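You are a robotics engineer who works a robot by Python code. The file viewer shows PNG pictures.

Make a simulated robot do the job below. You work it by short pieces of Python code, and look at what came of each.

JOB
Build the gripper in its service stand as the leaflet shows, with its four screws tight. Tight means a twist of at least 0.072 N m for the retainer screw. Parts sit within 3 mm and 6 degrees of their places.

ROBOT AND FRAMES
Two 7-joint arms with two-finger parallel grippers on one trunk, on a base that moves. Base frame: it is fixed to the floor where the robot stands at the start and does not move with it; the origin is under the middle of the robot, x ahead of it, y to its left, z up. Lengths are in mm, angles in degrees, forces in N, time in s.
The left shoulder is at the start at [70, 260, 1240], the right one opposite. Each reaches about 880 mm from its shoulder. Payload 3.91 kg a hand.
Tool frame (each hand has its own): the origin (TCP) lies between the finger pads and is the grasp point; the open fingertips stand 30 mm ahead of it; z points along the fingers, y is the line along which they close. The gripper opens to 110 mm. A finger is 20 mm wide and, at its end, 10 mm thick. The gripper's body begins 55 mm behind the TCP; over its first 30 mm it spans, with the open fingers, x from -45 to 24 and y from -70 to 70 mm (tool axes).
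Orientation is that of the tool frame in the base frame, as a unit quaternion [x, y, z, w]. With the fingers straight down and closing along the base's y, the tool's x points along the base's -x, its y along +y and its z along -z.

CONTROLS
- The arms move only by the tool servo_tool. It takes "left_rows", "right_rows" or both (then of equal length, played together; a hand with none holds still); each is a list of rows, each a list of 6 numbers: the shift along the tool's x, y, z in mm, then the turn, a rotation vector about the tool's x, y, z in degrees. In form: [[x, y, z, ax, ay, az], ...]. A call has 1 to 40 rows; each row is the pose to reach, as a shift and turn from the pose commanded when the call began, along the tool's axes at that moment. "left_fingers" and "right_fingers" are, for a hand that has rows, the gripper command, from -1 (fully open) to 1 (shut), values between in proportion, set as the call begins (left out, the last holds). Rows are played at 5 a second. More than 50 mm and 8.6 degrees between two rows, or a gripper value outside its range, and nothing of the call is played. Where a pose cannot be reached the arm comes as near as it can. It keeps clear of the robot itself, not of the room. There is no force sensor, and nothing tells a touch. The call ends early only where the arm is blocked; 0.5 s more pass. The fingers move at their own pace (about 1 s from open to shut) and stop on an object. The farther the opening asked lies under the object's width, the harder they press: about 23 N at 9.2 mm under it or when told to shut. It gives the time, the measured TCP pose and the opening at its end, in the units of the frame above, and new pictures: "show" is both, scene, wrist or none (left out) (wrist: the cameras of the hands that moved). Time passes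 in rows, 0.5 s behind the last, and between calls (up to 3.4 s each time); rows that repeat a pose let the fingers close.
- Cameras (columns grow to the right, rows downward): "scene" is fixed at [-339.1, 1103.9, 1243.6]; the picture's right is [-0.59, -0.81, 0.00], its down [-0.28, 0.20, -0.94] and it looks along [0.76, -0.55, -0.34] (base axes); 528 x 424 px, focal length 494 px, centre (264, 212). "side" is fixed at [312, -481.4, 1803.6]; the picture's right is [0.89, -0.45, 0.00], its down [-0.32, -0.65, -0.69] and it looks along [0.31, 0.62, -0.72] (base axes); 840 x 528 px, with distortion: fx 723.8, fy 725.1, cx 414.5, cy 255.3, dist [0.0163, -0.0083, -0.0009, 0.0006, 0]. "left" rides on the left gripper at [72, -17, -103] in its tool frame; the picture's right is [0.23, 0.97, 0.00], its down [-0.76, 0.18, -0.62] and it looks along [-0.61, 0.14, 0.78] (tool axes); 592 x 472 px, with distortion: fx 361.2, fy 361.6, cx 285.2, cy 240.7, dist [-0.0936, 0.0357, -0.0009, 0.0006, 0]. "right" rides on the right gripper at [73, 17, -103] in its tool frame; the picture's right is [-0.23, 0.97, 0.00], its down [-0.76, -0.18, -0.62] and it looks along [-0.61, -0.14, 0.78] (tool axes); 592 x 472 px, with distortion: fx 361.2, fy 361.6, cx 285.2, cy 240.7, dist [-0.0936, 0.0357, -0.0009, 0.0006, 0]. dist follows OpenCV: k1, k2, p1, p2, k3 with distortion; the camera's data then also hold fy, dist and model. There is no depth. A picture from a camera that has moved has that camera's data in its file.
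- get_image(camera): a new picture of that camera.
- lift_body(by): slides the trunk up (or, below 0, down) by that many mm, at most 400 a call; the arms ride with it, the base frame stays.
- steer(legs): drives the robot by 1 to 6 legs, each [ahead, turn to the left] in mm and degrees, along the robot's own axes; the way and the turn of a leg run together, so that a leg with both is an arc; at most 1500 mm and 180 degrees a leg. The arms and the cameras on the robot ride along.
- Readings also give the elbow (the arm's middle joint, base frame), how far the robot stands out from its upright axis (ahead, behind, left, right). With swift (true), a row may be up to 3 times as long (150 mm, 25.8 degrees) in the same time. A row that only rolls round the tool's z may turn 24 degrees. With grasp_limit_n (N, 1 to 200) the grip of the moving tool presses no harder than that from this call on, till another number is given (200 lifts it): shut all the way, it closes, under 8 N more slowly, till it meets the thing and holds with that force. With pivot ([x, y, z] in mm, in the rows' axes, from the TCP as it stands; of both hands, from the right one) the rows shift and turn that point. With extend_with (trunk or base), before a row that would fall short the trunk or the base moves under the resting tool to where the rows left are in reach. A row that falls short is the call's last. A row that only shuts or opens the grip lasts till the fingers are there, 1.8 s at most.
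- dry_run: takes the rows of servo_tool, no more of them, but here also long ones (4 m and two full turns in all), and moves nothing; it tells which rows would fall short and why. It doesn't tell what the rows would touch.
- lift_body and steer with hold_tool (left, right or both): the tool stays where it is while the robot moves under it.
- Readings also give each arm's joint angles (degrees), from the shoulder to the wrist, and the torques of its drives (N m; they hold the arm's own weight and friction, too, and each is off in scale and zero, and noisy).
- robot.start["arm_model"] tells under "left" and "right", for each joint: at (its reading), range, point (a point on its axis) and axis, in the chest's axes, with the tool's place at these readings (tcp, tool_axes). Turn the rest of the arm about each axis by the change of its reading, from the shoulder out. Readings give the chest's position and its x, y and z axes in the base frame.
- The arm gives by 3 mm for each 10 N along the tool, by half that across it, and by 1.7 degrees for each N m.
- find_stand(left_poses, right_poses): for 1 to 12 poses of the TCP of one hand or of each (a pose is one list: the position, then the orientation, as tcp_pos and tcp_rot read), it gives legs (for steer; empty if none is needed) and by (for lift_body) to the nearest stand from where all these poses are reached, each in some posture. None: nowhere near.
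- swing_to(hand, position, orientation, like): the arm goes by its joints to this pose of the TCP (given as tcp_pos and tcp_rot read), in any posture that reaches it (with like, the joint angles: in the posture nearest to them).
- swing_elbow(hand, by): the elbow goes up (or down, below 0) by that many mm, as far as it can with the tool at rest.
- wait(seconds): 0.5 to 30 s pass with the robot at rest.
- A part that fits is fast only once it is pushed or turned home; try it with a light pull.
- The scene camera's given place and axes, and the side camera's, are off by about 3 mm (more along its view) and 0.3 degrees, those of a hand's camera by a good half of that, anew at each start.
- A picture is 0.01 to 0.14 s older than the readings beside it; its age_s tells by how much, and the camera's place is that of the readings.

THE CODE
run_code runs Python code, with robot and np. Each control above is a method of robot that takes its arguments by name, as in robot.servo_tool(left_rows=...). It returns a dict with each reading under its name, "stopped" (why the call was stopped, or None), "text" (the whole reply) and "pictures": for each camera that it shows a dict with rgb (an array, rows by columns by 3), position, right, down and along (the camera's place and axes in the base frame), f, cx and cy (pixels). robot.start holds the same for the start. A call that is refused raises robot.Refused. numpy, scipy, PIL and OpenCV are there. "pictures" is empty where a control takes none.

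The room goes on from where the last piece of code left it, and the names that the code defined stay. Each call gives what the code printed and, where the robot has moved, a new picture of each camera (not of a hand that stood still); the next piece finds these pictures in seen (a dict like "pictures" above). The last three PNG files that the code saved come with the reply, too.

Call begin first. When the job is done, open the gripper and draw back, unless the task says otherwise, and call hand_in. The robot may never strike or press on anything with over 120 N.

Request:
begin()

```text
The code runs in /workdir/runs/start0.
clock: 0.0
left_tcp_pos: [381.9, 504.9, 1051.4]
left_tcp_rot: [-0.001, 1.0, 0.0, 0.0]
left_width: 109.8
left_joint angles: [-23.5, 118.7, 12.8, 119.5, -65.3, 16.2, 132.3]
left_joint torques: [9.34, 18.79, 6.0, -1.43, -0.38, -0.01, 0.13]
left_elbow: [170.8, 585.9, 1400.0]
right_tcp_pos: [564.8, -385.4, 1089.3]
right_tcp_rot: [0.0, 1.0, 0.0, 0.0]
right_width: 109.8
right_joint angles: [116.9, 41.1, -116.3, 85.5, -83.6, 20.5, 130.9]
right_joint torques: [19.47, -4.24, 6.62, -2.83, 0.06, 0.01, -0.19]
right_elbow: [345.3, -486.9, 1361.8]
trunk travel left (down, up): [-750.0, 190.0]
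robot x, y, heading: [-2.4, -1.3, -0.2]
stands out: [618.0, 284.0, 672.0, 570.0]
chest position: [0.0, -0.8, 1240.2]
chest axes: [[1.0, 0.0, -0.0002], [0.0, 1.0, -0.0001], [0.0002, 0.0001, 1.0]]
at 0 s; pictures: scene, right, left, side
```

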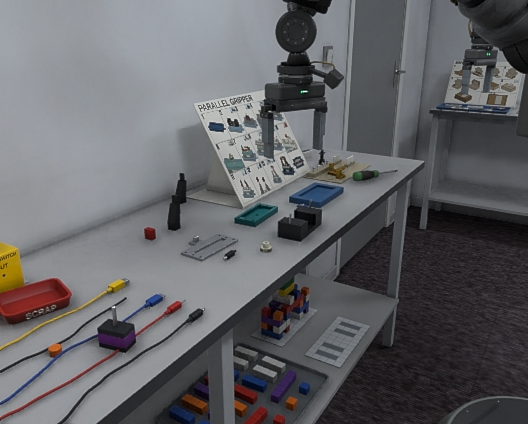

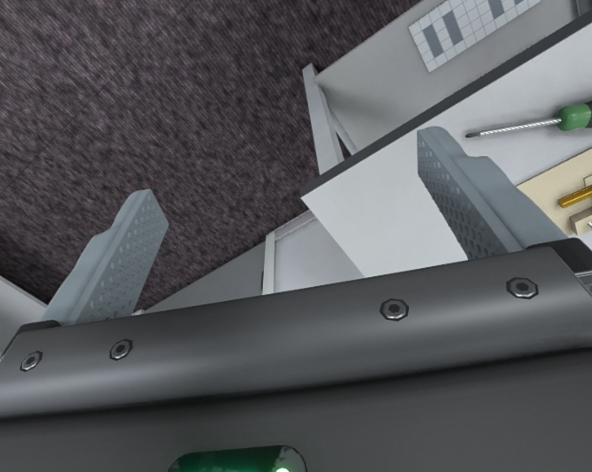

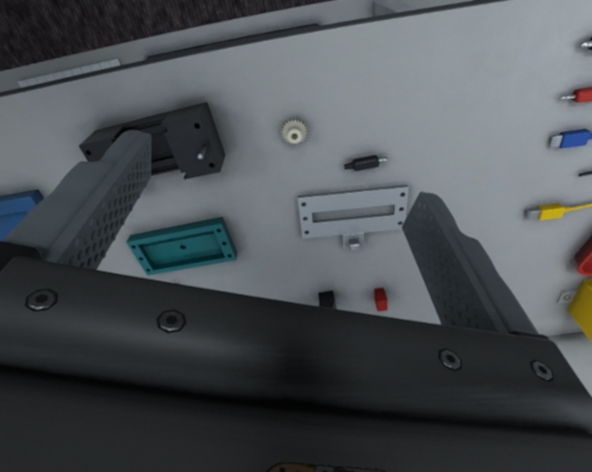

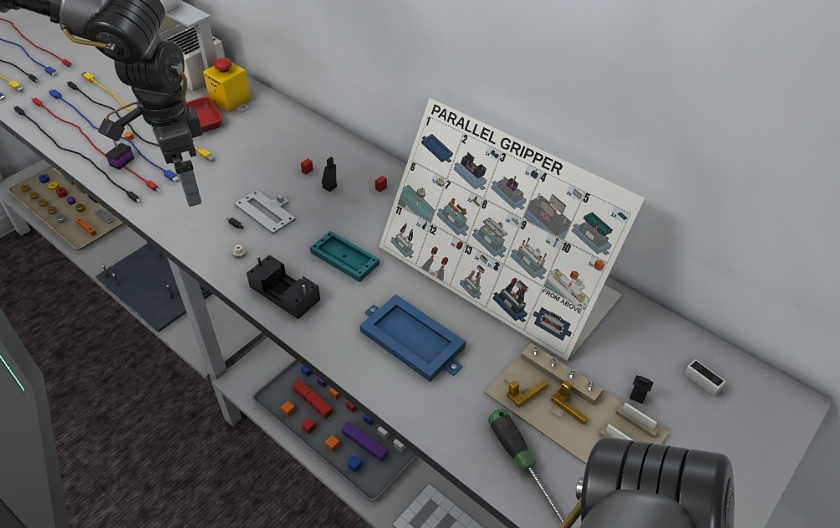

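```python
import cv2, json, os
from PIL import Image
print(robot.start.keys())
print(robot.start['text'])
print(robot.start['arm_model'])
p=robot.start['pictures']
for k,v in p.items():
    print(k,{a:(b if a!='rgb' else b.shape) for a,b in v.items()})
im=p['side']['rgb']
def crop(im,x0,y0,x1,y1,s,name):
    c=cv2.resize(im[y0:y1,x0:x1],None,fx=s,fy=s,interpolation=cv2.INTER_CUBIC)
    Image.fromarray(c).save(name)
crop(im,370,90,660,370,4,'a.png')
crop(im,470,320,760,528,4,'b.png')
crop(im,200,140,480,390,4,'c.png')
print([m for m in dir(robot) if not m.startswith('_')])
```

```text
dict_keys(['stopped', 'text', 'clock', 'left_tcp_pos', 'left_tcp_rot', 'left_width', 'left_joint angles', 'left_joint torques', 'left_elbow', 'right_tcp_pos', 'right_tcp_rot', 'right_width', 'right_joint angles', 'right_joint torques', 'right_elbow', 'trunk travel left (down, up)', 'robot x, y, heading', 'stands out', 'chest position', 'chest axes', 'pictures', 'arm_model'])
clock: 0.0
left_tcp_pos: [381.9, 504.9, 1051.4]
left_tcp_rot: [-0.001, 1.0, 0.0, 0.0]
left_width: 109.8
left_joint angles: [-23.5, 118.7, 12.8, 119.5, -65.3, 16.2, 132.3]
left_joint torques: [9.34, 18.79, 6.0, -1.43, -0.38, -0.01, 0.13]
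left_elbow: [170.8, 585.9, 1400.0]
right_tcp_pos: [564.8, -385.4, 1089.3]
right_tcp_rot: [0.0, 1.0, 0.0, 0.0]
right_width: 109.8
right_joint angles: [116.9, 41.1, -116.3, 85.5, -83.6, 20.5, 130.9]
right_joint torques: [19.47, -4.24, 6.62, -2.83, 0.06, 0.01, -0.19]
right_elbow: [345.3, -486.9, 1361.8]
trunk travel left (down, up): [-750.0, 190.0]
robot x, y, heading: [-2.4, -1.3, -0.2]
stands out: [618.0, 284.0, 672.0, 570.0]
chest position: [0.0, -0.8, 1240.2]
chest axes: [[1.0, 0.0, -0.0002], [0.0, 1.0, -0.0001], [0.0002, 0.0001, 1.0]]
{'left': {'at': [-23.51, 118.74, 12.76, 119.53, -65.29, 16.22, 132.27], 'range': [[-66.0, 170.0], [-23.0, 147.0], [-147.0, 147.0], [2.0, 144.0], [-84.0, 84.0], [-115.0, 115.0], [-172.0, 172.0]], 'point': [[69.8, 187.7, 0.1], [69.8, 260.1, 0.1], [91.6, 359.6, 50.2], [172.5, 588.6, 160.4], [366.8, 488.8, 76.0], [381.4, 504.9, 1.5], [381.4, 504.9, -53.5]], 'axis': [[0.0, -1.0, -0.0001], [0.917, 0.0, -0.3988], [-0.1918, -0.8768, -0.441], [-0.1385, 0.469, -0.8723], [-0.6458, -0.7105, -0.2795], [-0.74, 0.6726, -0.0002], [-0.0003, 0.0, 1.0]], 'slides': [False, False, False, False, False, False, False], 'tcp': [381.4, 504.9, -188.5], 'tool_axes': [[-1.0, 0.0, -0.0003], [0.0, 1.0, 0.0], [0.0003, 0.0, -1.0]]}, 'right': {'at': [116.91, 41.14, -116.35, 85.51, -83.65, 20.46, 130.87], 'range': [[-66.0, 170.0], [-23.0, 147.0], [-147.0, 147.0], [2.0, 144.0], [-84.0, 84.0], [-115.0, 115.0], [-172.0, 172.0]], 'point': [[69.8, -187.9, 0.1], [69.8, -260.2, 0.1], [146.0, -334.9, 38.8], [346.4, -488.3, 125.1], [545.7, -366.1, 112.3], [563.6, -386.5, 39.7], [563.7, -386.5, -15.3]], 'axis': [[0.0, -1.0, -0.0001], [0.4528, 0.0001, -0.8916], [0.6714, -0.658, 0.3409], [-0.1454, 0.3342, 0.9312], [0.6125, -0.7088, 0.35], [0.7561, 0.6544, 0.002], [0.0018, 0.001, -1.0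]], 'slides': [False, False, False, False, False, False, False], 'tcp': [563.9, -386.3, -150.3], 'tool_axes': [[-1.0, 0.0, -0.0018], [0.0, 1.0, 0.001], [0.0018, 0.001, -1.0]]}}
scene {'position': array([-339.1, 1103.9, 1243.6]), 'right': array([-0.5903, -0.8072,  0.    ]), 'down': array([-0.2763,  0.2021, -0.9396]), 'along': array([ 0.7584, -0.5547, -0.3423]), 'f': 493.5, 'cx': 264.0, 'cy': 212.0, 'age_s': 0.046, 'rgb': (424, 528, 3)}
right {'position': array([ 493.6, -370.2, 1192.6]), 'right': array([0.2259, 0.9742, 0.0015]), 'down': array([ 0.7609, -0.1773,  0.6241]), 'along': array([ 0.6082, -0.1398, -0.7813]), 'f': 361.2, 'cx': 285.2, 'cy': 240.7, 'fy': 361.6, 'dist': array([-0.0936,  0.0357, -0.0009,  0.0006,  0.    ]), 'model': 'radial', 'age_s': 0.027, 'rgb': (472, 592, 3)}
left {'position': array([ 309.6,  487.8, 1154.7]), 'right': array([-2.276e-01,  9.737e-01, -2.000e-04]), 'down': array([0.7609, 0.178 , 0.6238]), 'along': array([ 0.6076,  0.1419, -0.7815]), 'f': 361.2, 'cx': 285.2, 'cy': 240.7, 'fy': 361.6, 'dist': array([-0.0936,  0.0357, -0.0009,  0.0006,  0.    ]), 'model': 'radial', 'age_s': 0.049, 'rgb': (472, 592, 3)}
side {'position': array([ 312. , -481.4, 1803.6]), 'right': array([ 0.8948, -0.4465,  0.    ]), 'down': array([-0.3233, -0.6478, -0.6898]), 'along': array([ 0.308 ,  0.6172, -0.724 ]), 'f': 723.8, 'cx': 414.5, 'cy': 255.3, 'fy': 725.1, 'dist': array([ 0.0163, -0.0083, -0.0009,  0.0006,  0.    ]), 'model': 'radial', 'age_s': 0.049, 'rgb': (528, 840, 3)}
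['Refused', 'start']
at 0 s; pictures: a.png, b.png, c.png
```

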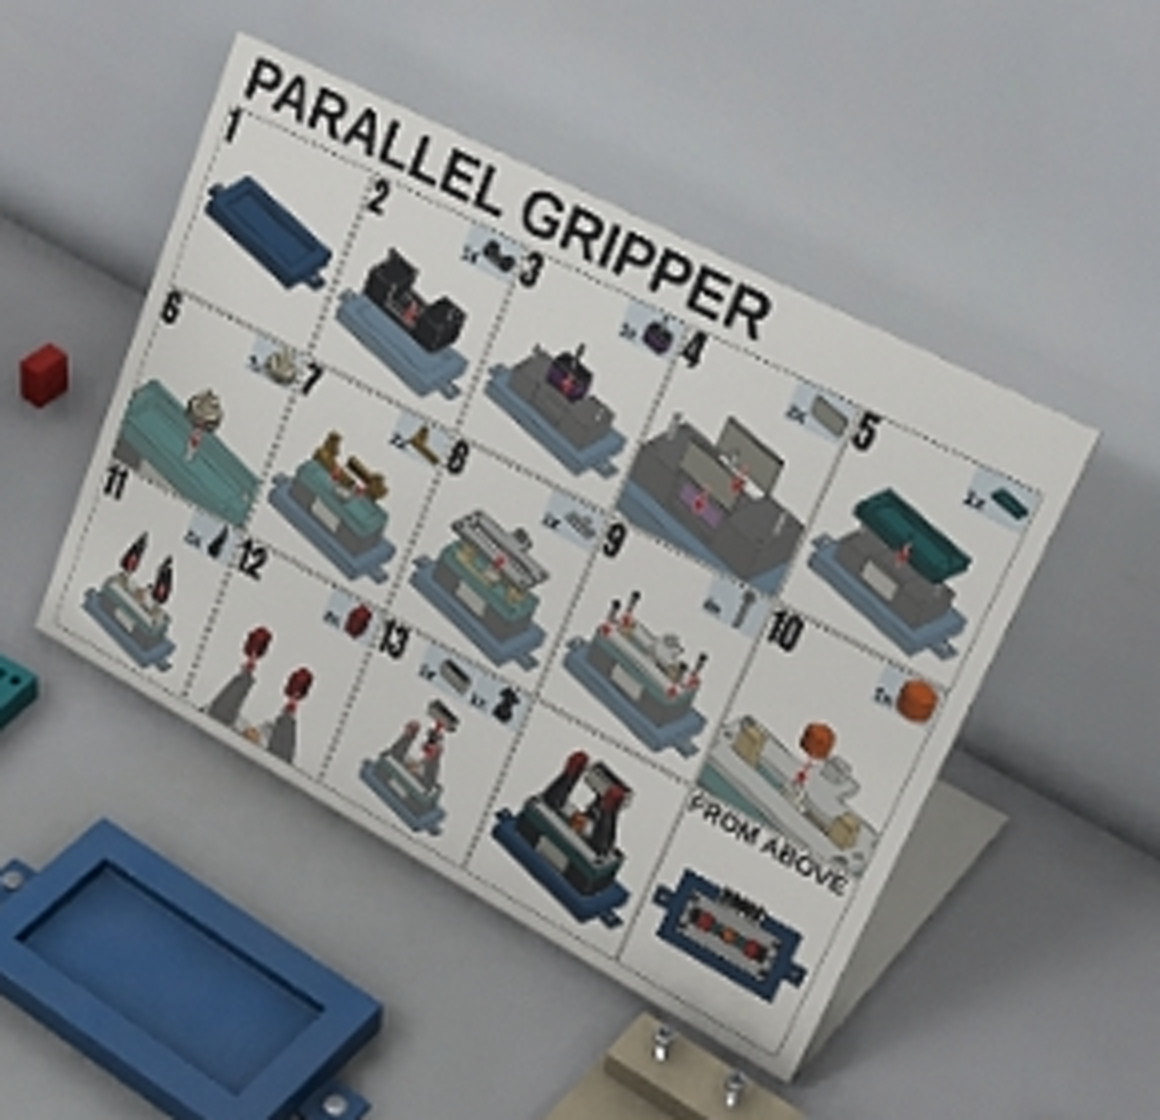

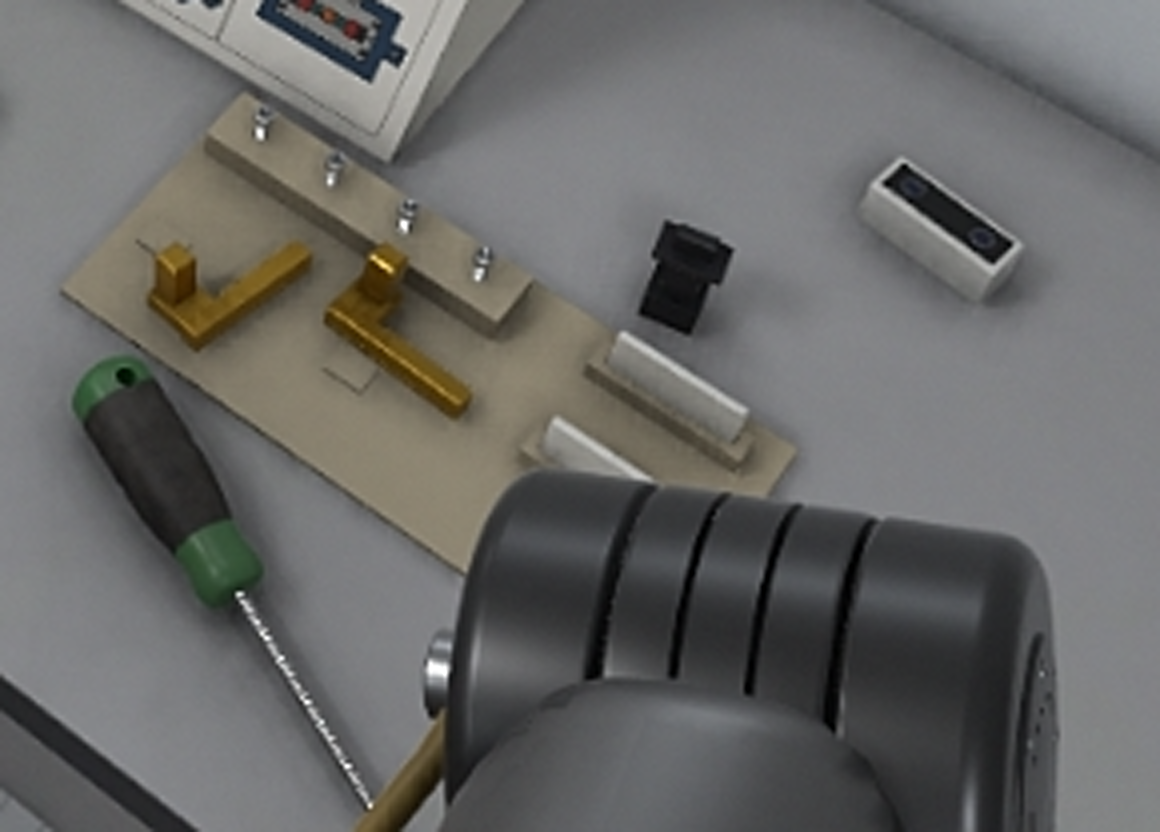

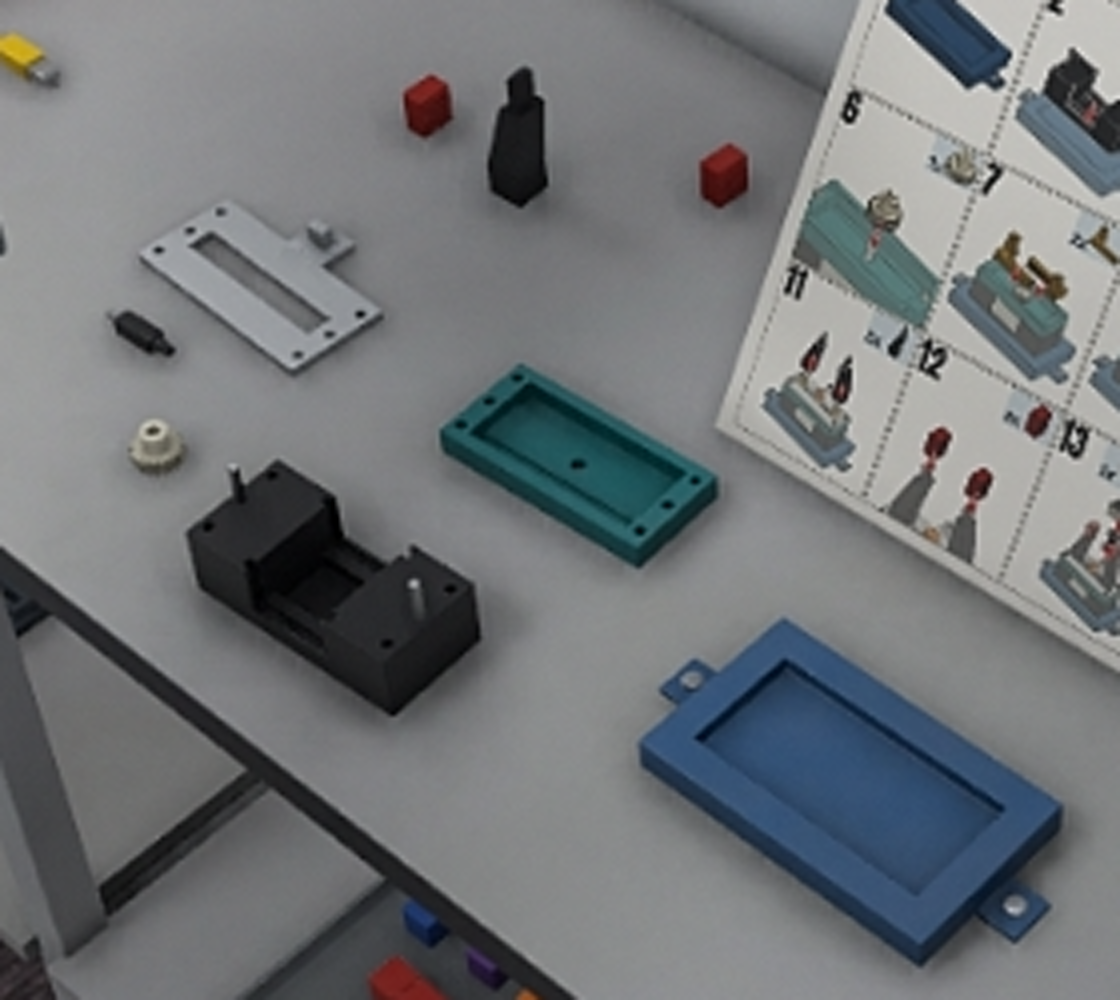

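```python
import time
lib = r'''
import numpy as np, cv2, time
from PIL import Image
from scipy.spatial.transform import Rotation as Rot, Slerp
from scipy.optimize import least_squares
def Kof(c): return np.array([[c['f'],0,c['cx']],[0,c.get('fy',c['f']),c['cy']],[0,0,1.]])
def Dof(c): return np.array(c.get('dist',np.zeros(5)),float)
def Rof(c):
    M=np.array([c['right'],c['down'],c['along']],float)
    U,_,V=np.linalg.svd(M); return U@V
def proj(c,P):
    P=np.atleast_2d(np.array(P,float)); Q=(P-c['position'])@Rof(c).T
    x=Q[:,0]/Q[:,2]; y=Q[:,1]/Q[:,2]; k1,k2,p1,p2,k3=Dof(c); r2=x*x+y*y
    f=1+k1*r2+k2*r2*r2+k3*r2**3
    xd=x*f+2*p1*x*y+p2*(r2+2*x*x); yd=y*f+p1*(r2+2*y*y)+2*p2*x*y
    K=Kof(c); out=np.stack([K[0,0]*xd+K[0,2],K[1,1]*yd+K[1,2]],1)
    out[(Q[:,2]<=0)|(r2>3)]=-1e4
    return out
def ray(c,uv):
    n=cv2.undistortPointsIter(np.array([[uv]],float),Kof(c),Dof(c),None,None,(3,50,1e-9))[0,0]
    d=Rof(c).T@np.array([n[0],n[1],1.]); return d/np.linalg.norm(d)
def onz(c,uv,z):
    d=ray(c,uv); return c['position']+d*(z-c['position'][2])/d[2]
def tri(*obs):
    A=np.zeros((3,3));b=np.zeros(3)
    for c,uv in obs:
        d=ray(c,uv);M=np.eye(3)-np.outer(d,d);A+=M;b+=M@c['position']
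    P=np.linalg.solve(A,b)
    return P,[float(np.linalg.norm(proj(c,P)[0]-uv)) for c,uv in obs]
def save(im,name): Image.fromarray(im).save(name)
def crop(im,x0,y0,x1,y1,s,name=None,gam=1.0,grid=0):
    if isinstance(im,dict): im=im['rgb']
    x0=max(0,int(x0));y0=max(0,int(y0));x1=int(x1);y1=int(y1)
    c=cv2.resize(im[y0:y1,x0:x1],None,fx=s,fy=s,interpolation=cv2.INTER_CUBIC)
    if gam!=1: c=(255*(c/255.)**gam).astype(np.uint8)
    c=np.ascontiguousarray(c)
    if grid:
        for x in range((x0//grid+1)*grid,x1,grid):
            X=int((x-x0+.5)*s); cv2.line(c,(X,0),(X,8),(255,255,0),1); cv2.putText(c,str(x),(X-12,20),0,.4,(255,255,0),1)
        for y in range((y0//grid+1)*grid,y1,grid):
            Y=int((y-y0+.5)*s); cv2.line(c,(0,Y),(8,Y),(255,255,0),1); cv2.putText(c,str(y),(10,Y+4),0,.4,(255,255,0),1)
    if name: save(c,name)
    return c
def warp(c,O,U,V,w,h):
    # pixel (i col,j row) -> O+U*i+V*j
    ii,jj=np.meshgrid(np.arange(w),np.arange(h))
    P=np.array(O,float)+ii.reshape(-1,1)*np.array(U,float)+jj.reshape(-1,1)*np.array(V,float)
    uv=proj(c,P).astype(np.float32)
    return cv2.remap(c['rgb'],uv[:,0].reshape(h,w),uv[:,1].reshape(h,w),cv2.INTER_CUBIC)
def ortho(c,cx,cy,z,hx=60,hy=None,s=6,name=None,gam=1.0,grid=10,lines=False):
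    # up = +x, left=+y
    hy=hy or hx
    w=int(2*hy*s);h=int(2*hx*s)
    im=warp(c,[cx+hx,cy+hy,z],[0,-1/s,0],[-1/s,0,0],w,h)
    if gam!=1: im=(255*(im/255.)**gam).astype(np.uint8)
    im=np.ascontiguousarray(im)
    if grid:
        for x in np.arange(np.ceil((cx-hx)/grid)*grid,cx+hx,grid):
            Y=int(round((cx+hx-x)*s)); cv2.line(im,(0,Y),(8,Y),(255,255,0),1); cv2.putText(im,'%d'%x,(10,Y+4),0,.4,(255,255,0),1)
            for y in np.arange(np.ceil((cy-hy)/grid)*grid,cy+hy,grid):
                X=int(round((cy+hy-y)*s)); cv2.circle(im,(X,Y),1,(255,0,255),-1)
        for y in np.arange(np.ceil((cy-hy)/grid)*grid,cy+hy,grid):
            X=int(round((cy+hy-y)*s)); cv2.line(im,(X,0),(X,8),(255,255,0),1); cv2.putText(im,'%d'%y,(X-12,20),0,.4,(255,255,0),1)
    if name: save(im,name)
    return im
'''
open('lib0.py','w').write(lib); exec(lib)
P0=robot.start['pictures']
S,L,Sc,Rr=P0['side'],P0['left'],P0['scene'],P0['right']
print('pinion',tri((S,(238.7,247.5)),(L,(294.5,136)),(Sc,(266,243))))
print('teal hole',tri((S,(344.2,255.8)),(L,(182.5,246.5))))
print('plate corner',tri((S,(235,203.5)),(L,(409,186))))
print('leaflet TL',tri((S,(429.5,98)),(Sc,(192,102))))
print('leaflet BL',tri((S,(379,247)),(Sc,(243,207))))
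print('table corner',tri((Sc,(424,161)),(Rr,(301,197))))
print('driver tip', tri((Sc,(397,170.5)),(Rr,(466,135))))
```

```text
pinion (array([442.03426543, 527.18939977, 818.396575  ]), [0.5868828217101538, 0.8390016856301484, 0.3308078236917539])
teal hole (array([616.57233869, 427.04940804, 807.65598682]), [0.5598727155412672, 0.8486224394530243])
plate corner (array([475.15600266, 669.86908112, 800.67905095]), [0.40326989514219125, 0.7331622237944146])
leaflet TL (array([ 823.38763736,  482.59796961, 1068.97256939]), [2.755895879427241, 1.887533163628227])
leaflet BL (array([686.52965854, 420.51600293, 807.40627904]), [1.2290535481203928, 0.893062490021567])
table corner (array([ 733.80765912, -404.6669244 ,  801.71548227]), [0.05293499806683021, 0.1496397643505803])
driver tip (array([ 692.10600303, -204.41139934,  806.77653504]), [0.24303571813038116, 0.7107162917155863])
at 0 s; pictures: none, as the robot has not moved
```

```python
ortho(S,600,300,800,450,750,1.0,'a.png',grid=100);
ortho(Sc,500,500,800,450,750,1.0,'b.png',grid=100);
crop(Sc,0,80,440,424,3,'c.png');
```

```text
at 0 s; pictures: a.png, b.png, c.png
```

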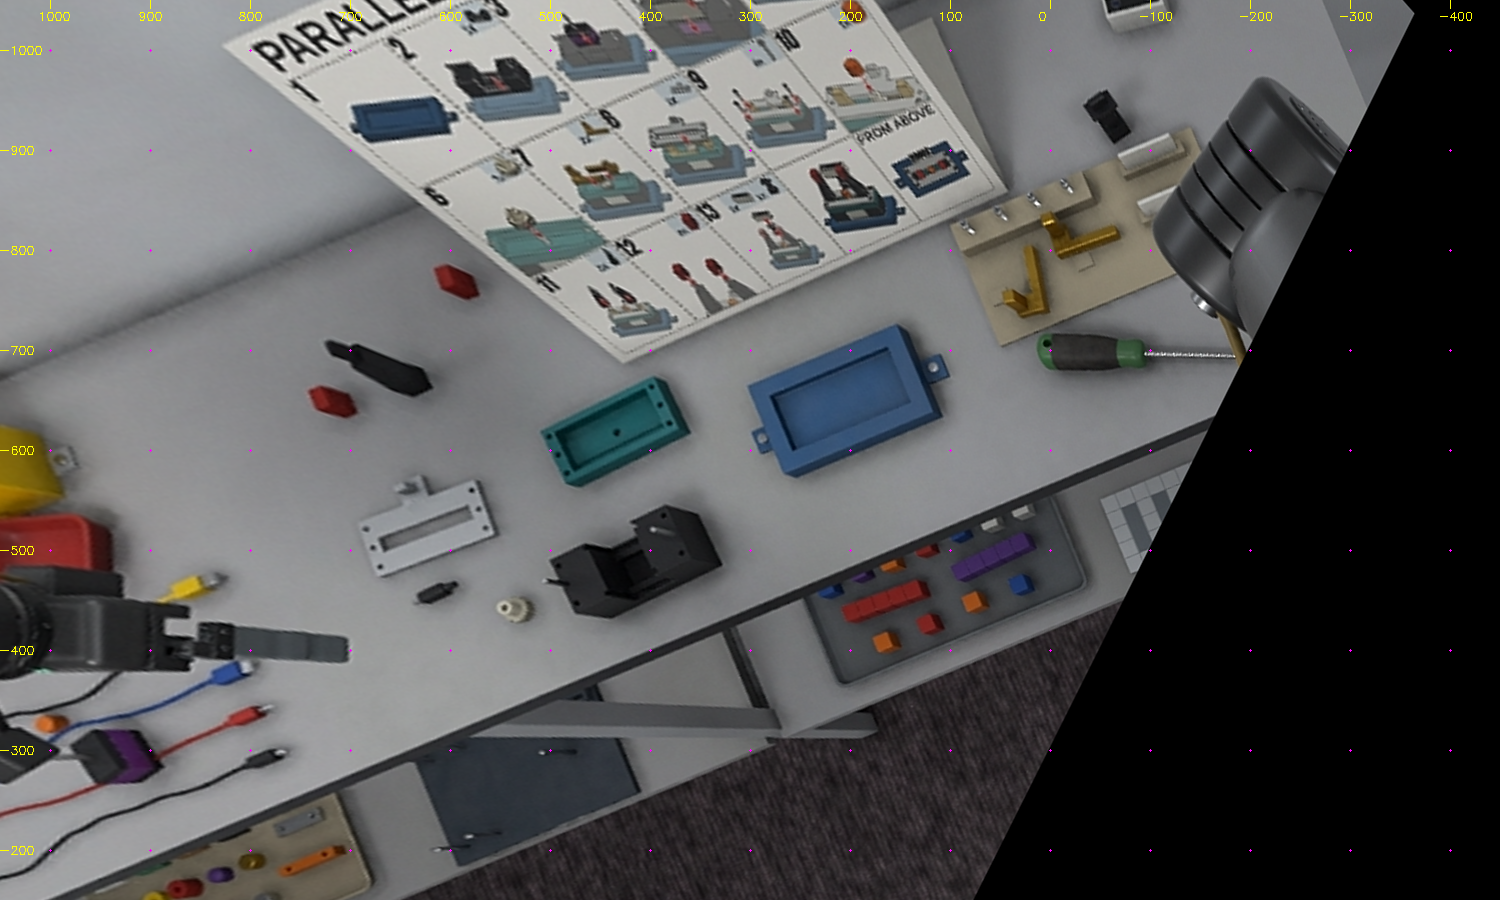

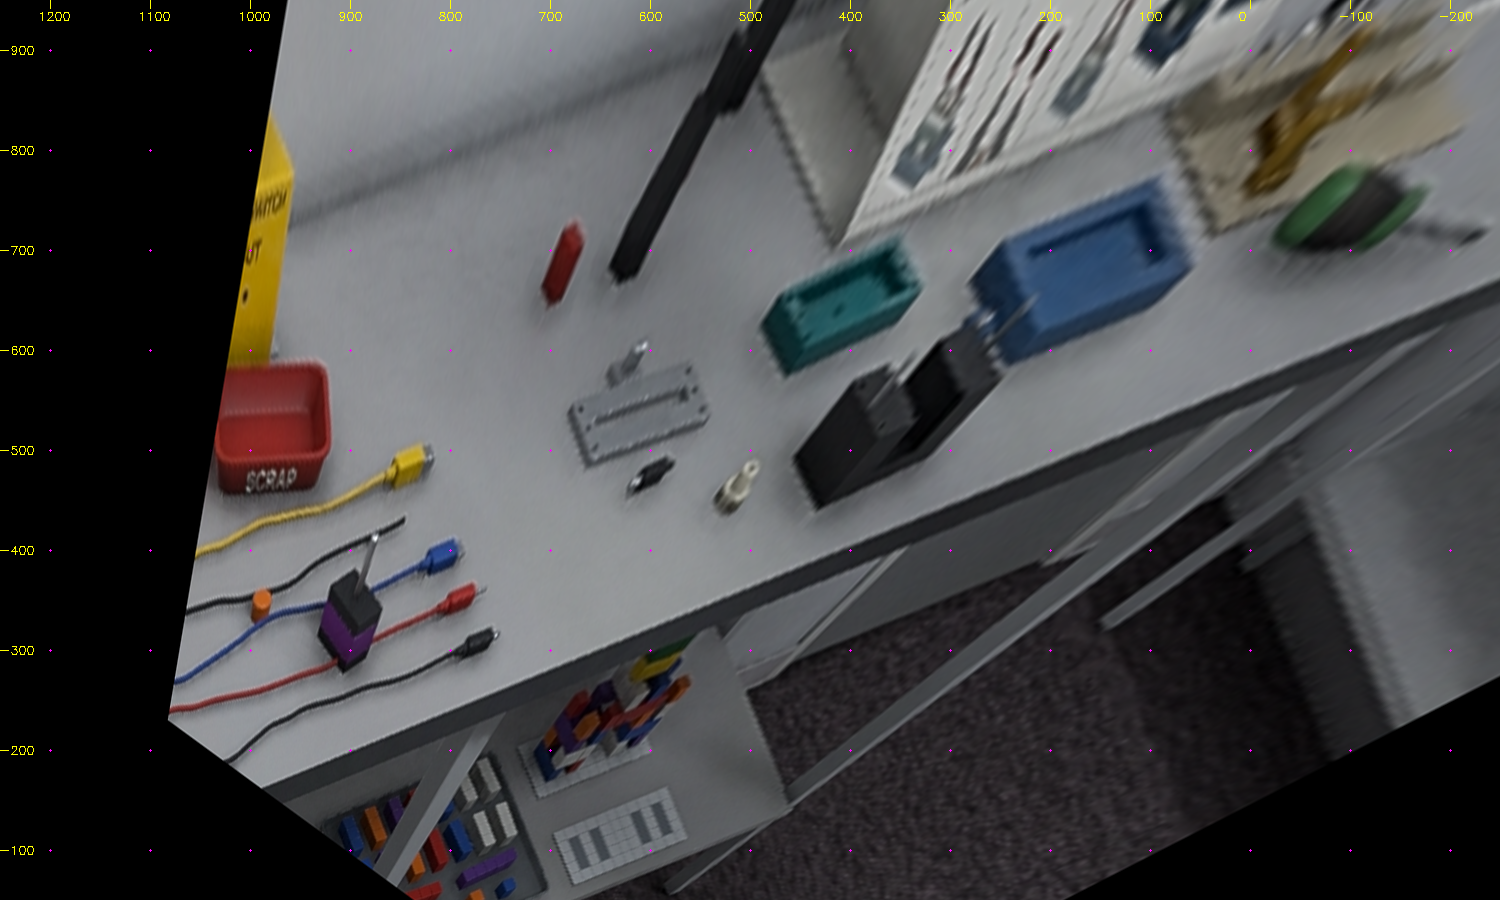

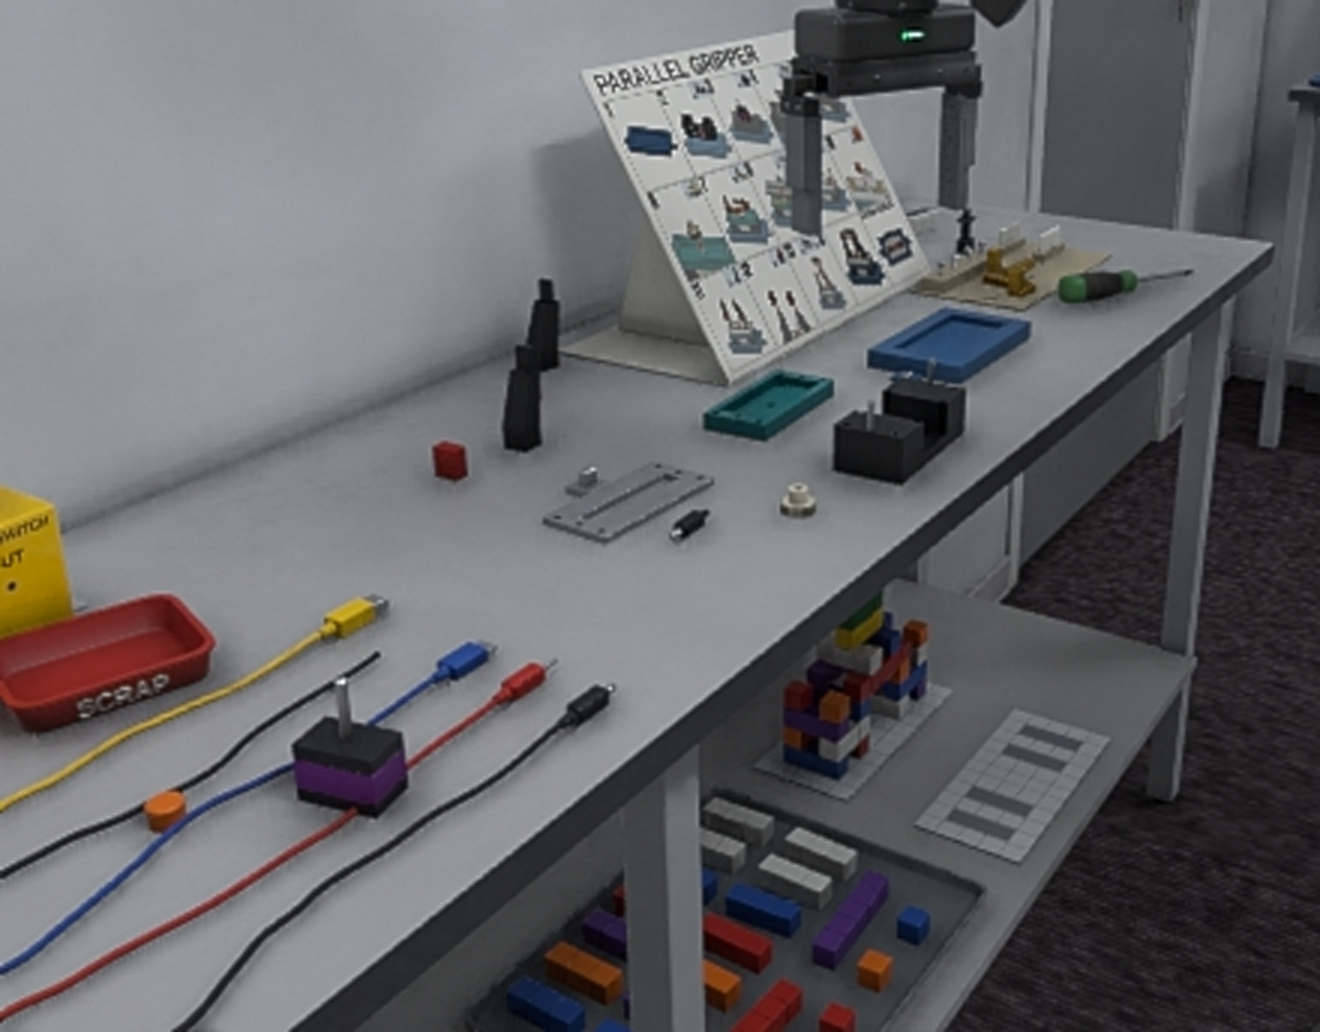

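```python
a=onz(S,(189,279),800); 
e=[onz(S,uv,800) for uv in [(200,277),(449,486)]]
print(e)
lib1=r'''
ST={'last':robot.start}
CMD={}
def meas(h,r=None):
    r=r or ST['last']; return np.array(r[h+'_tcp_pos'],float),Rot.from_quat(r[h+'_tcp_rot']).as_matrix()
def upd(r):
    if 'left_tcp_pos' in r: ST['last']=r
    return r
def sync(h=None):
    for k in ([h] if h else ['left','right']): CMD[k]=meas(k)
def Rz(a): return Rot.from_euler('z',a,degrees=True).as_matrix()
def Ry(a): return Rot.from_euler('y',a,degrees=True).as_matrix()
def Rx(a): return Rot.from_euler('x',a,degrees=True).as_matrix()
DOWN=np.diag([-1.,1,-1])
def rv(R): return Rot.from_matrix(R).as_rotvec(degrees=True)
def quat(R): return Rot.from_matrix(R).as_quat().tolist()
def fcmd(w): return float(np.clip(1-2*w/110.,-1,1))
AM=robot.start['arm_model']
def fk(h,q,full=False):
    m=AM[h]; R=np.eye(3); t=np.zeros(3); pts=[]
    for i in range(7):
        p=np.array(m['point'][i]); a=np.array(m['axis'][i]); a=a/np.linalg.norm(a)
        pts.append(R@p+t)
        Ri=Rot.from_rotvec(a*np.radians(q[i]-m['at'][i])).as_matrix()
        t=t+R@(p-Ri@p); R=R@Ri
    out=(R@np.array(m['tcp'])+t, R@np.array(m['tool_axes']).T)
    return out+(pts,) if full else out
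sync()
'''
open('lib1.py','w').write(lib1); exec(lib1)
for h in ['left','right']:
    print(fk(h,np.zeros(7),True))
r=upd(robot.steer(legs=[[0,23]])); print(r['text'])
```

```text
[array([356.94134362, 502.44202014, 800.        ]), array([575.60950018, -66.43153214, 800.        ])]
(array([  69.85992465,  260.19913423, -878.02860025]), array([[-1.00000003e+00,  2.74657886e-05,  1.40100420e-04],
       [ 2.74872407e-05,  9.99999988e-01,  1.53111159e-04],
       [-1.40096213e-04,  1.53115002e-04, -1.00000002e+00]]), [array([6.980e+01, 1.877e+02, 1.000e-01]), array([6.98028881e+01, 2.60100000e+02, 1.00600989e-01]), array([  69.82540142,  260.16447659, -113.41369474]), array([ 100.83978595,  260.10597737, -378.30603992]), array([  69.89533156,  260.21183738, -610.42307836]), array([  69.86270759,  260.18225203, -688.0286069 ]), array([  69.88151109,  260.17846312, -743.02860356])])
(array([  69.98630238, -260.12802199, -877.91159599]), array([[-1.00000156e+00,  7.96319926e-05,  3.22767043e-04],
       [ 7.77899770e-05,  1.00000049e+00, -1.30463359e-04],
       [-3.22777032e-04, -1.30437452e-04, -1.00000206e+00]]), [array([ 6.980e+01, -1.879e+02,  1.000e-01]), array([ 6.98064471e+01, -2.60199999e+02,  8.94977719e-02]), array([  69.84278755, -260.213398  , -113.4191737 ]), array([ 100.91276076, -260.19347315, -378.32305508]), array([  70.00200757, -260.1553219 , -610.40427767]), array([  70.0102139 , -260.20347339, -687.91122971]), array([  69.9857237 , -260.17541282, -742.91130801])])
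clock: 2.0
left_tcp_pos: [152.4, 615.2, 1051.8]
left_tcp_rot: [-0.201, 0.98, 0.001, 0.0]
left_width: 109.8
left_joint angles: [-23.5, 118.7, 12.7, 119.6, -65.3, 16.2, 132.3]
left_joint torques: [9.3, 18.35, 6.09, -1.88, -0.36, 0.01, 0.07]
left_elbow: [-74.5, 610.3, 1399.1]
right_tcp_pos: [670.6, -132.4, 1089.6]
right_tcp_rot: [-0.2, 0.98, 0.0, 0.001]
right_width: 109.8
right_joint angles: [116.9, 41.1, -116.3, 85.4, -83.7, 20.5, 130.8]
right_joint torques: [19.85, -4.77, 5.88, -2.59, -0.01, -0.1, -0.1]
right_elbow: [511.6, -314.2, 1360.9]
trunk travel left (down, up): [-750.0, 190.0]
robot x, y, heading: [0.1, -0.2, 23.2]
stands out: [618.0, 284.0, 673.0, 568.0]
chest position: [-0.7, 1.1, 1240.3]
chest axes: [[0.9196, 0.393, 0.0], [-0.393, 0.9196, -0.0009], [-0.0003, 0.0008, 1.0]]
at 2 s; pictures: scene, right, left, side
```

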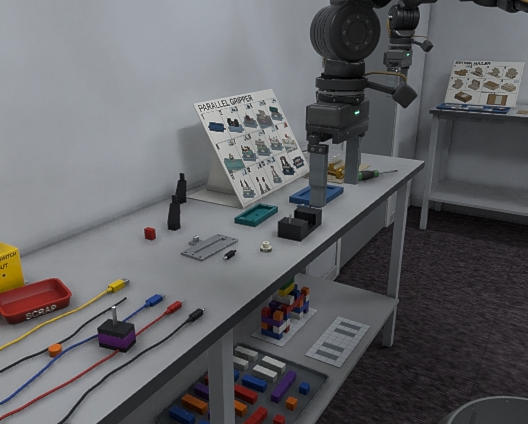

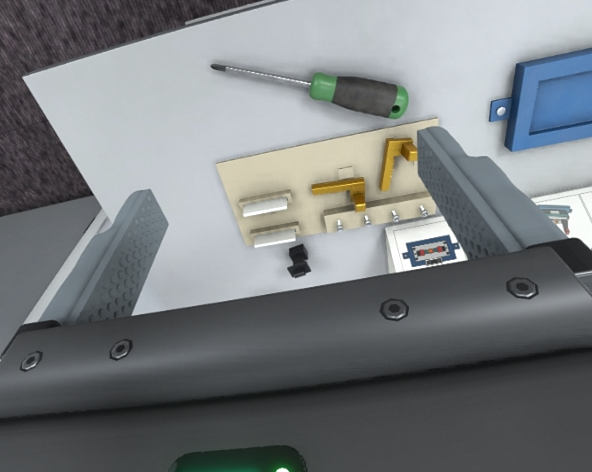

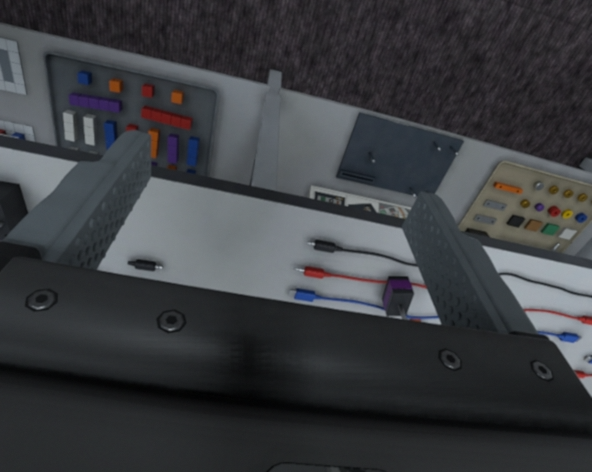

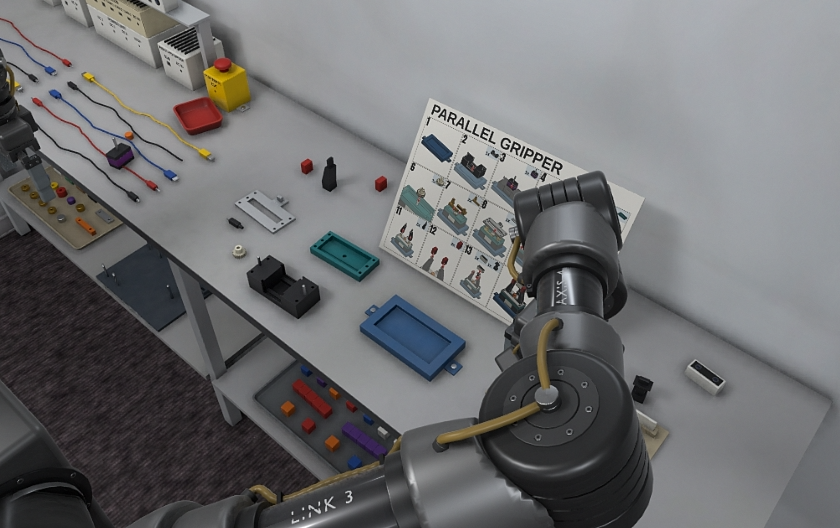

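```python
ortho(seen['side'],645,205,816,110,130,4,'a.png',grid=20);
ortho(seen['right'],780,-20,800,200,280,2.5,'b.png',grid=50);
```

```text
at 2 s; pictures: a.png, b.png
```

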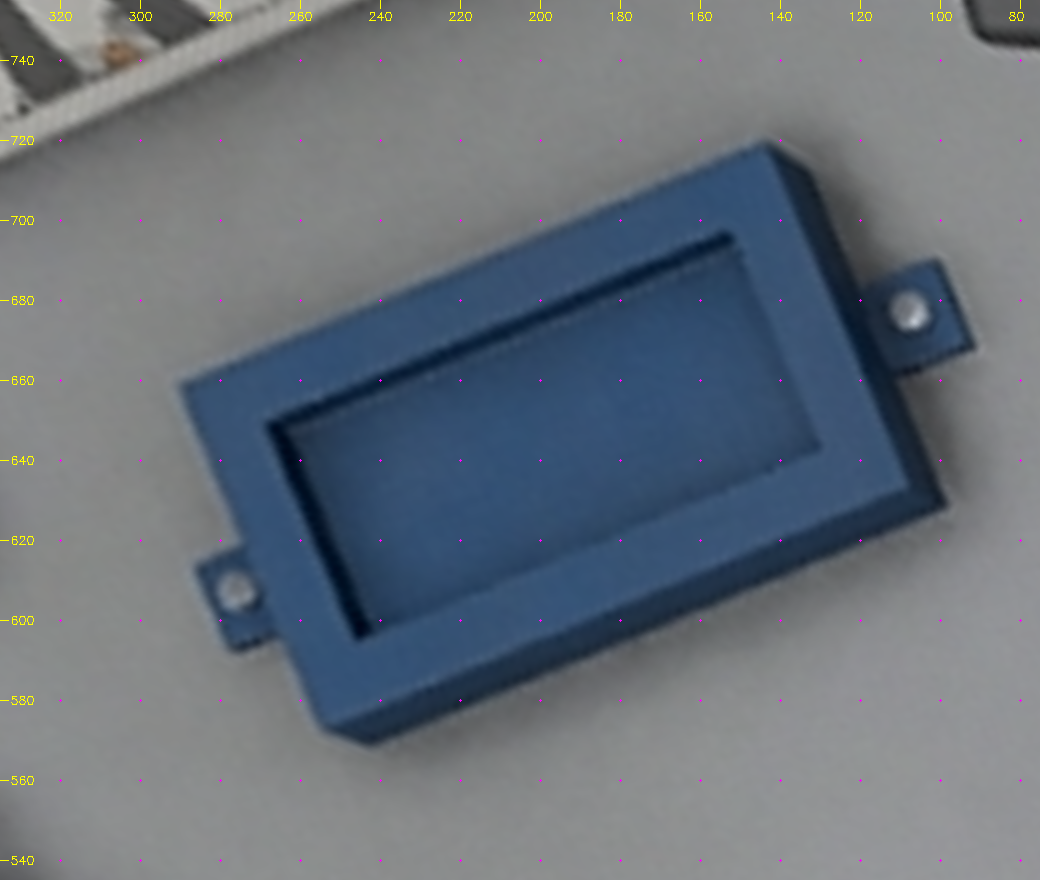

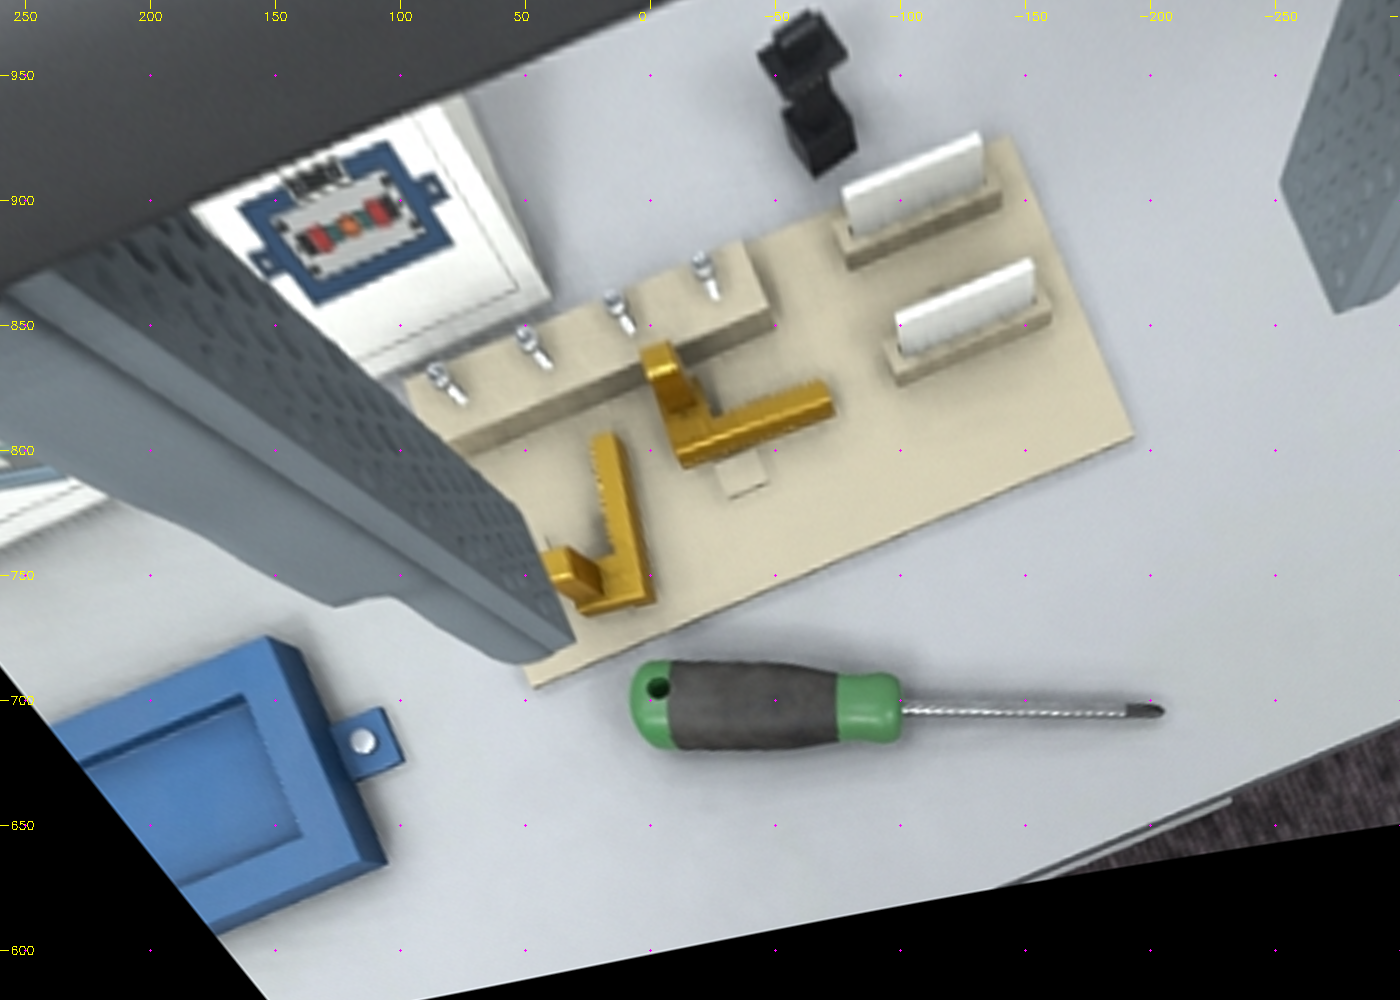

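```python
lib2=r'''
ANG=22.4
WR=Rz(ANG)   # work->base
def toW(p): return WR.T@np.array(p,float)
def toB(p): return WR@np.array(p,float)
def Wc(c):
    if c.get('isW'): return c
    d=dict(c); d['isW']=True
    for k in ['position','right','down','along']: d[k]=toW(c[k])
    return d
def meas(h,r=None):
    r=r or ST['last']; return toW(r[h+'_tcp_pos']),WR.T@Rot.from_quat(r[h+'_tcp_rot']).as_matrix()
def joints(h): return np.array(ST['last'][h+'_joint angles'])
def torq(h): return np.array(ST['last'][h+'_joint torques'])
def width(h): return ST['last'][h+'_width']
def chest():
    r=ST['last']; return toW(r['chest position']), WR.T@np.array(r['chest axes']).T
def D(yaw=0,pitch=0,roll=0):
    # fingers down; yaw about z; pitch>0: fingers lean toward the (yawed) +x ; roll>0: lean toward (yawed) +y
    return Rz(yaw)@Ry(-pitch)@Rx(roll)@DOWN
def ypr(R):
    e=Rot.from_matrix(R@DOWN.T).as_euler('ZYX',degrees=True); return np.array([e[0],-e[1],e[2]])
def st(h):
    p,R=meas(h); cp,cR=CMD[h]
    print(h,'p',p.round(1),'ypr',ypr(R).round(1),'w',width(h),'| err',(p-cp).round(1),rv(R@cR.T).round(1),'q',joints(h).round(0),'stop',ST['last'].get('stopped'))
def rowsfor(h,poses):
    p0,R0=CMD[h]
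    return [list(map(float,np.r_[R0.T@(p-p0),rv(R0.T@R)])) for p,R in poses]
def interp(a,b,v=25,w=6,ease=True,nmin=1):
    (p0,R0),(p1,R1)=a,b
    d=np.linalg.norm(p1-p0); r=rv(R0.T@R1); an=np.linalg.norm(r)
    n=max(nmin,int(np.ceil(max(d/v,an/w)-1e-9)))
    if ease and n>=3:
        wts=np.r_[.35,.7,np.ones(n-2),.7,.35]; ss=np.cumsum(wts)/wts.sum()
    else: ss=np.arange(1,n+1)/n
    return [(p0+s*(p1-p0),R0@Rot.from_rotvec(s*r,degrees=True).as_matrix()) for s in ss]
def play(h,poses,f=None,lim=None,show=None,**kw):
    r=None
    while poses:
        n=min(40,len(poses))
        while n>1 and max(np.linalg.norm(rv(CMD[h][1].T@R)) for p,R in poses[:n])>170: n-=1
        # keep the whole turn of a call under 180
        acc=0;prev=CMD[h][1]
        for i in range(n):
            acc+=np.linalg.norm(rv(prev.T@poses[i][1]));prev=poses[i][1]
            if acc>170 and i>0: n=i;break
        ch,poses=poses[:n],poses[n:]
        a={h+'_rows':rowsfor(h,ch)}
        if f is not None: a[h+'_fingers']=f
        if lim is not None: a['grasp_limit_n']=lim
        if show: a['show']=show
        a.update(kw)
        r=upd(robot.servo_tool(**a)); CMD[h]=ch[-1]
        if r['stopped']:
            print('STOPPED',r['stopped']); print(r['text'][:600]); sync(h); raise RuntimeError('stopped')
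    return r
def go(h,p=None,R=None,v=25,w=6,f=None,lim=None,hold=0,**kw):
    p=CMD[h][0].copy() if p is None else np.array(p,float); R=CMD[h][1] if R is None else R
    ps=interp(CMD[h],(p,R),v,w); ps+=[ps[-1]]*hold
    return play(h,ps,f,lim,**kw)
def rel(h,d,**kw): return go(h,CMD[h][0]+np.array(d,float),**kw)
def grip(h,wd,lim=None,n=5): return play(h,[CMD[h]]*n,fcmd(wd),lim)
def pic(cam):
    r=robot.get_image(camera=cam); 
    c=Wc(r['pictures'][cam]); 
    if 'left_tcp_pos' in r: ST['last']=dict(r)
    if cam in('left','right'): c['tool']=meas(cam); c['w']=width(cam)
    return c
def dry(h,p,R):
    r=robot.dry_run(**{h+'_rows':rowsfor(h,[(np.array(p,float),R)])}); return r['text']
def swing(h,p,R,like=None):
    a=dict(hand=h,position=toB(p).tolist(),orientation=quat(WR@R))
    if like is not None: a['like']=[float(x) for x in like]
    r=upd(robot.swing_to(**a)); CMD[h]=(np.array(p,float),R)
    if r['stopped']: print(r['text']); sync(h)
    return r
def ik(h,p,R,q0=None,ch=None,wq=0.02):
    cp,cR=ch or chest(); pl=cR.T@(np.array(p,float)-cp); Rl=cR.T@R
    rg=np.array(AM[h]['range']); q0=joints(h) if q0 is None else np.array(q0,float)
    q0=np.clip(q0,rg[:,0]+1.1,rg[:,1]-1.1)
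    def res(q):
        a,B=fk(h,q); return np.r_[a-pl,3*rv(B@Rl.T),wq*(q-q0)]
    s=least_squares(res,q0,bounds=(rg[:,0]+1,rg[:,1]-1))
    return s.x,np.linalg.norm(s.fun[:6])
sync()
'''
open('lib2.py','w').write(lib2); exec(lib2)
st('left');st('right')
print(dry('left',[330,250,1051],D(0,0)))
print(dry('left',[400,300,1051],D(0,-20)))
```

```text
left p [ 375.3  510.7 1051.8] ypr [0.8 0.  0.1] w 109.8 | err [0. 0. 0.] [0. 0. 0.] q [-24. 119.  13. 120. -65.  16. 132.] stop None
right p [ 569.5 -378.  1089.6] ypr [ 0.7  0.1 -0. ] w 109.8 | err [0. 0. 0.] [0. 0. 0.] q [ 117.   41. -116.   85.  -84.   20.  131.] stop None
left hand would fall short: row 1 (row 1: joint 2, 4, 7 at its end (1 is at the shoulder); short by 85.0 mm and 0.0 degrees; the last pose is in reach with the trunk moved by -100.0 mm; with extend_with the robot looks for a place from which the rows are in reach)
every row is in reach
at 2 s; pictures: scene, side
```

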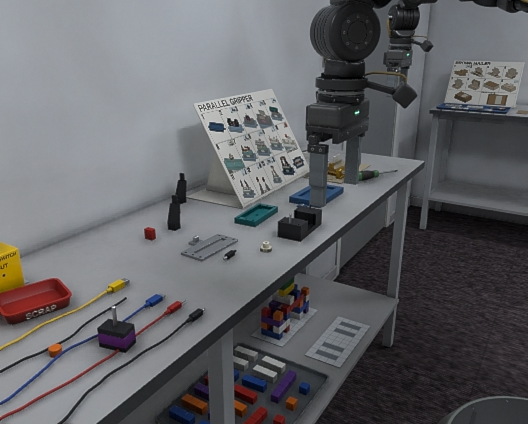

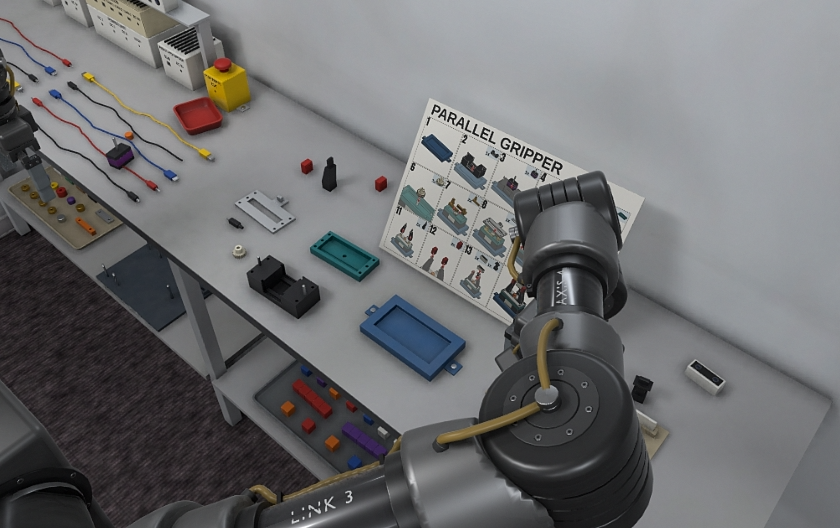

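```python
go('left',[385,440,1051],D(-90,0)); st('left')
c=pic('left')
ortho(c,300,100,300,400,400,1.0,'a.png',grid=100,gam=.6);
ortho(Wc(seen['scene']),300,100,300,400,400,1.0,'b.png',grid=100,gam=.6);
```

```text
left p [ 384.3  439.4 1050.1] ypr [-90.   -0.1  -0.1] w 109.8 | err [-0.7 -0.6 -0.9] [0.1 0.1 0. ] q [-30. 128.  18. 127. -56.  15.  57.] stop None
at 6 s; pictures: scene, left, side, a.png, b.png
```

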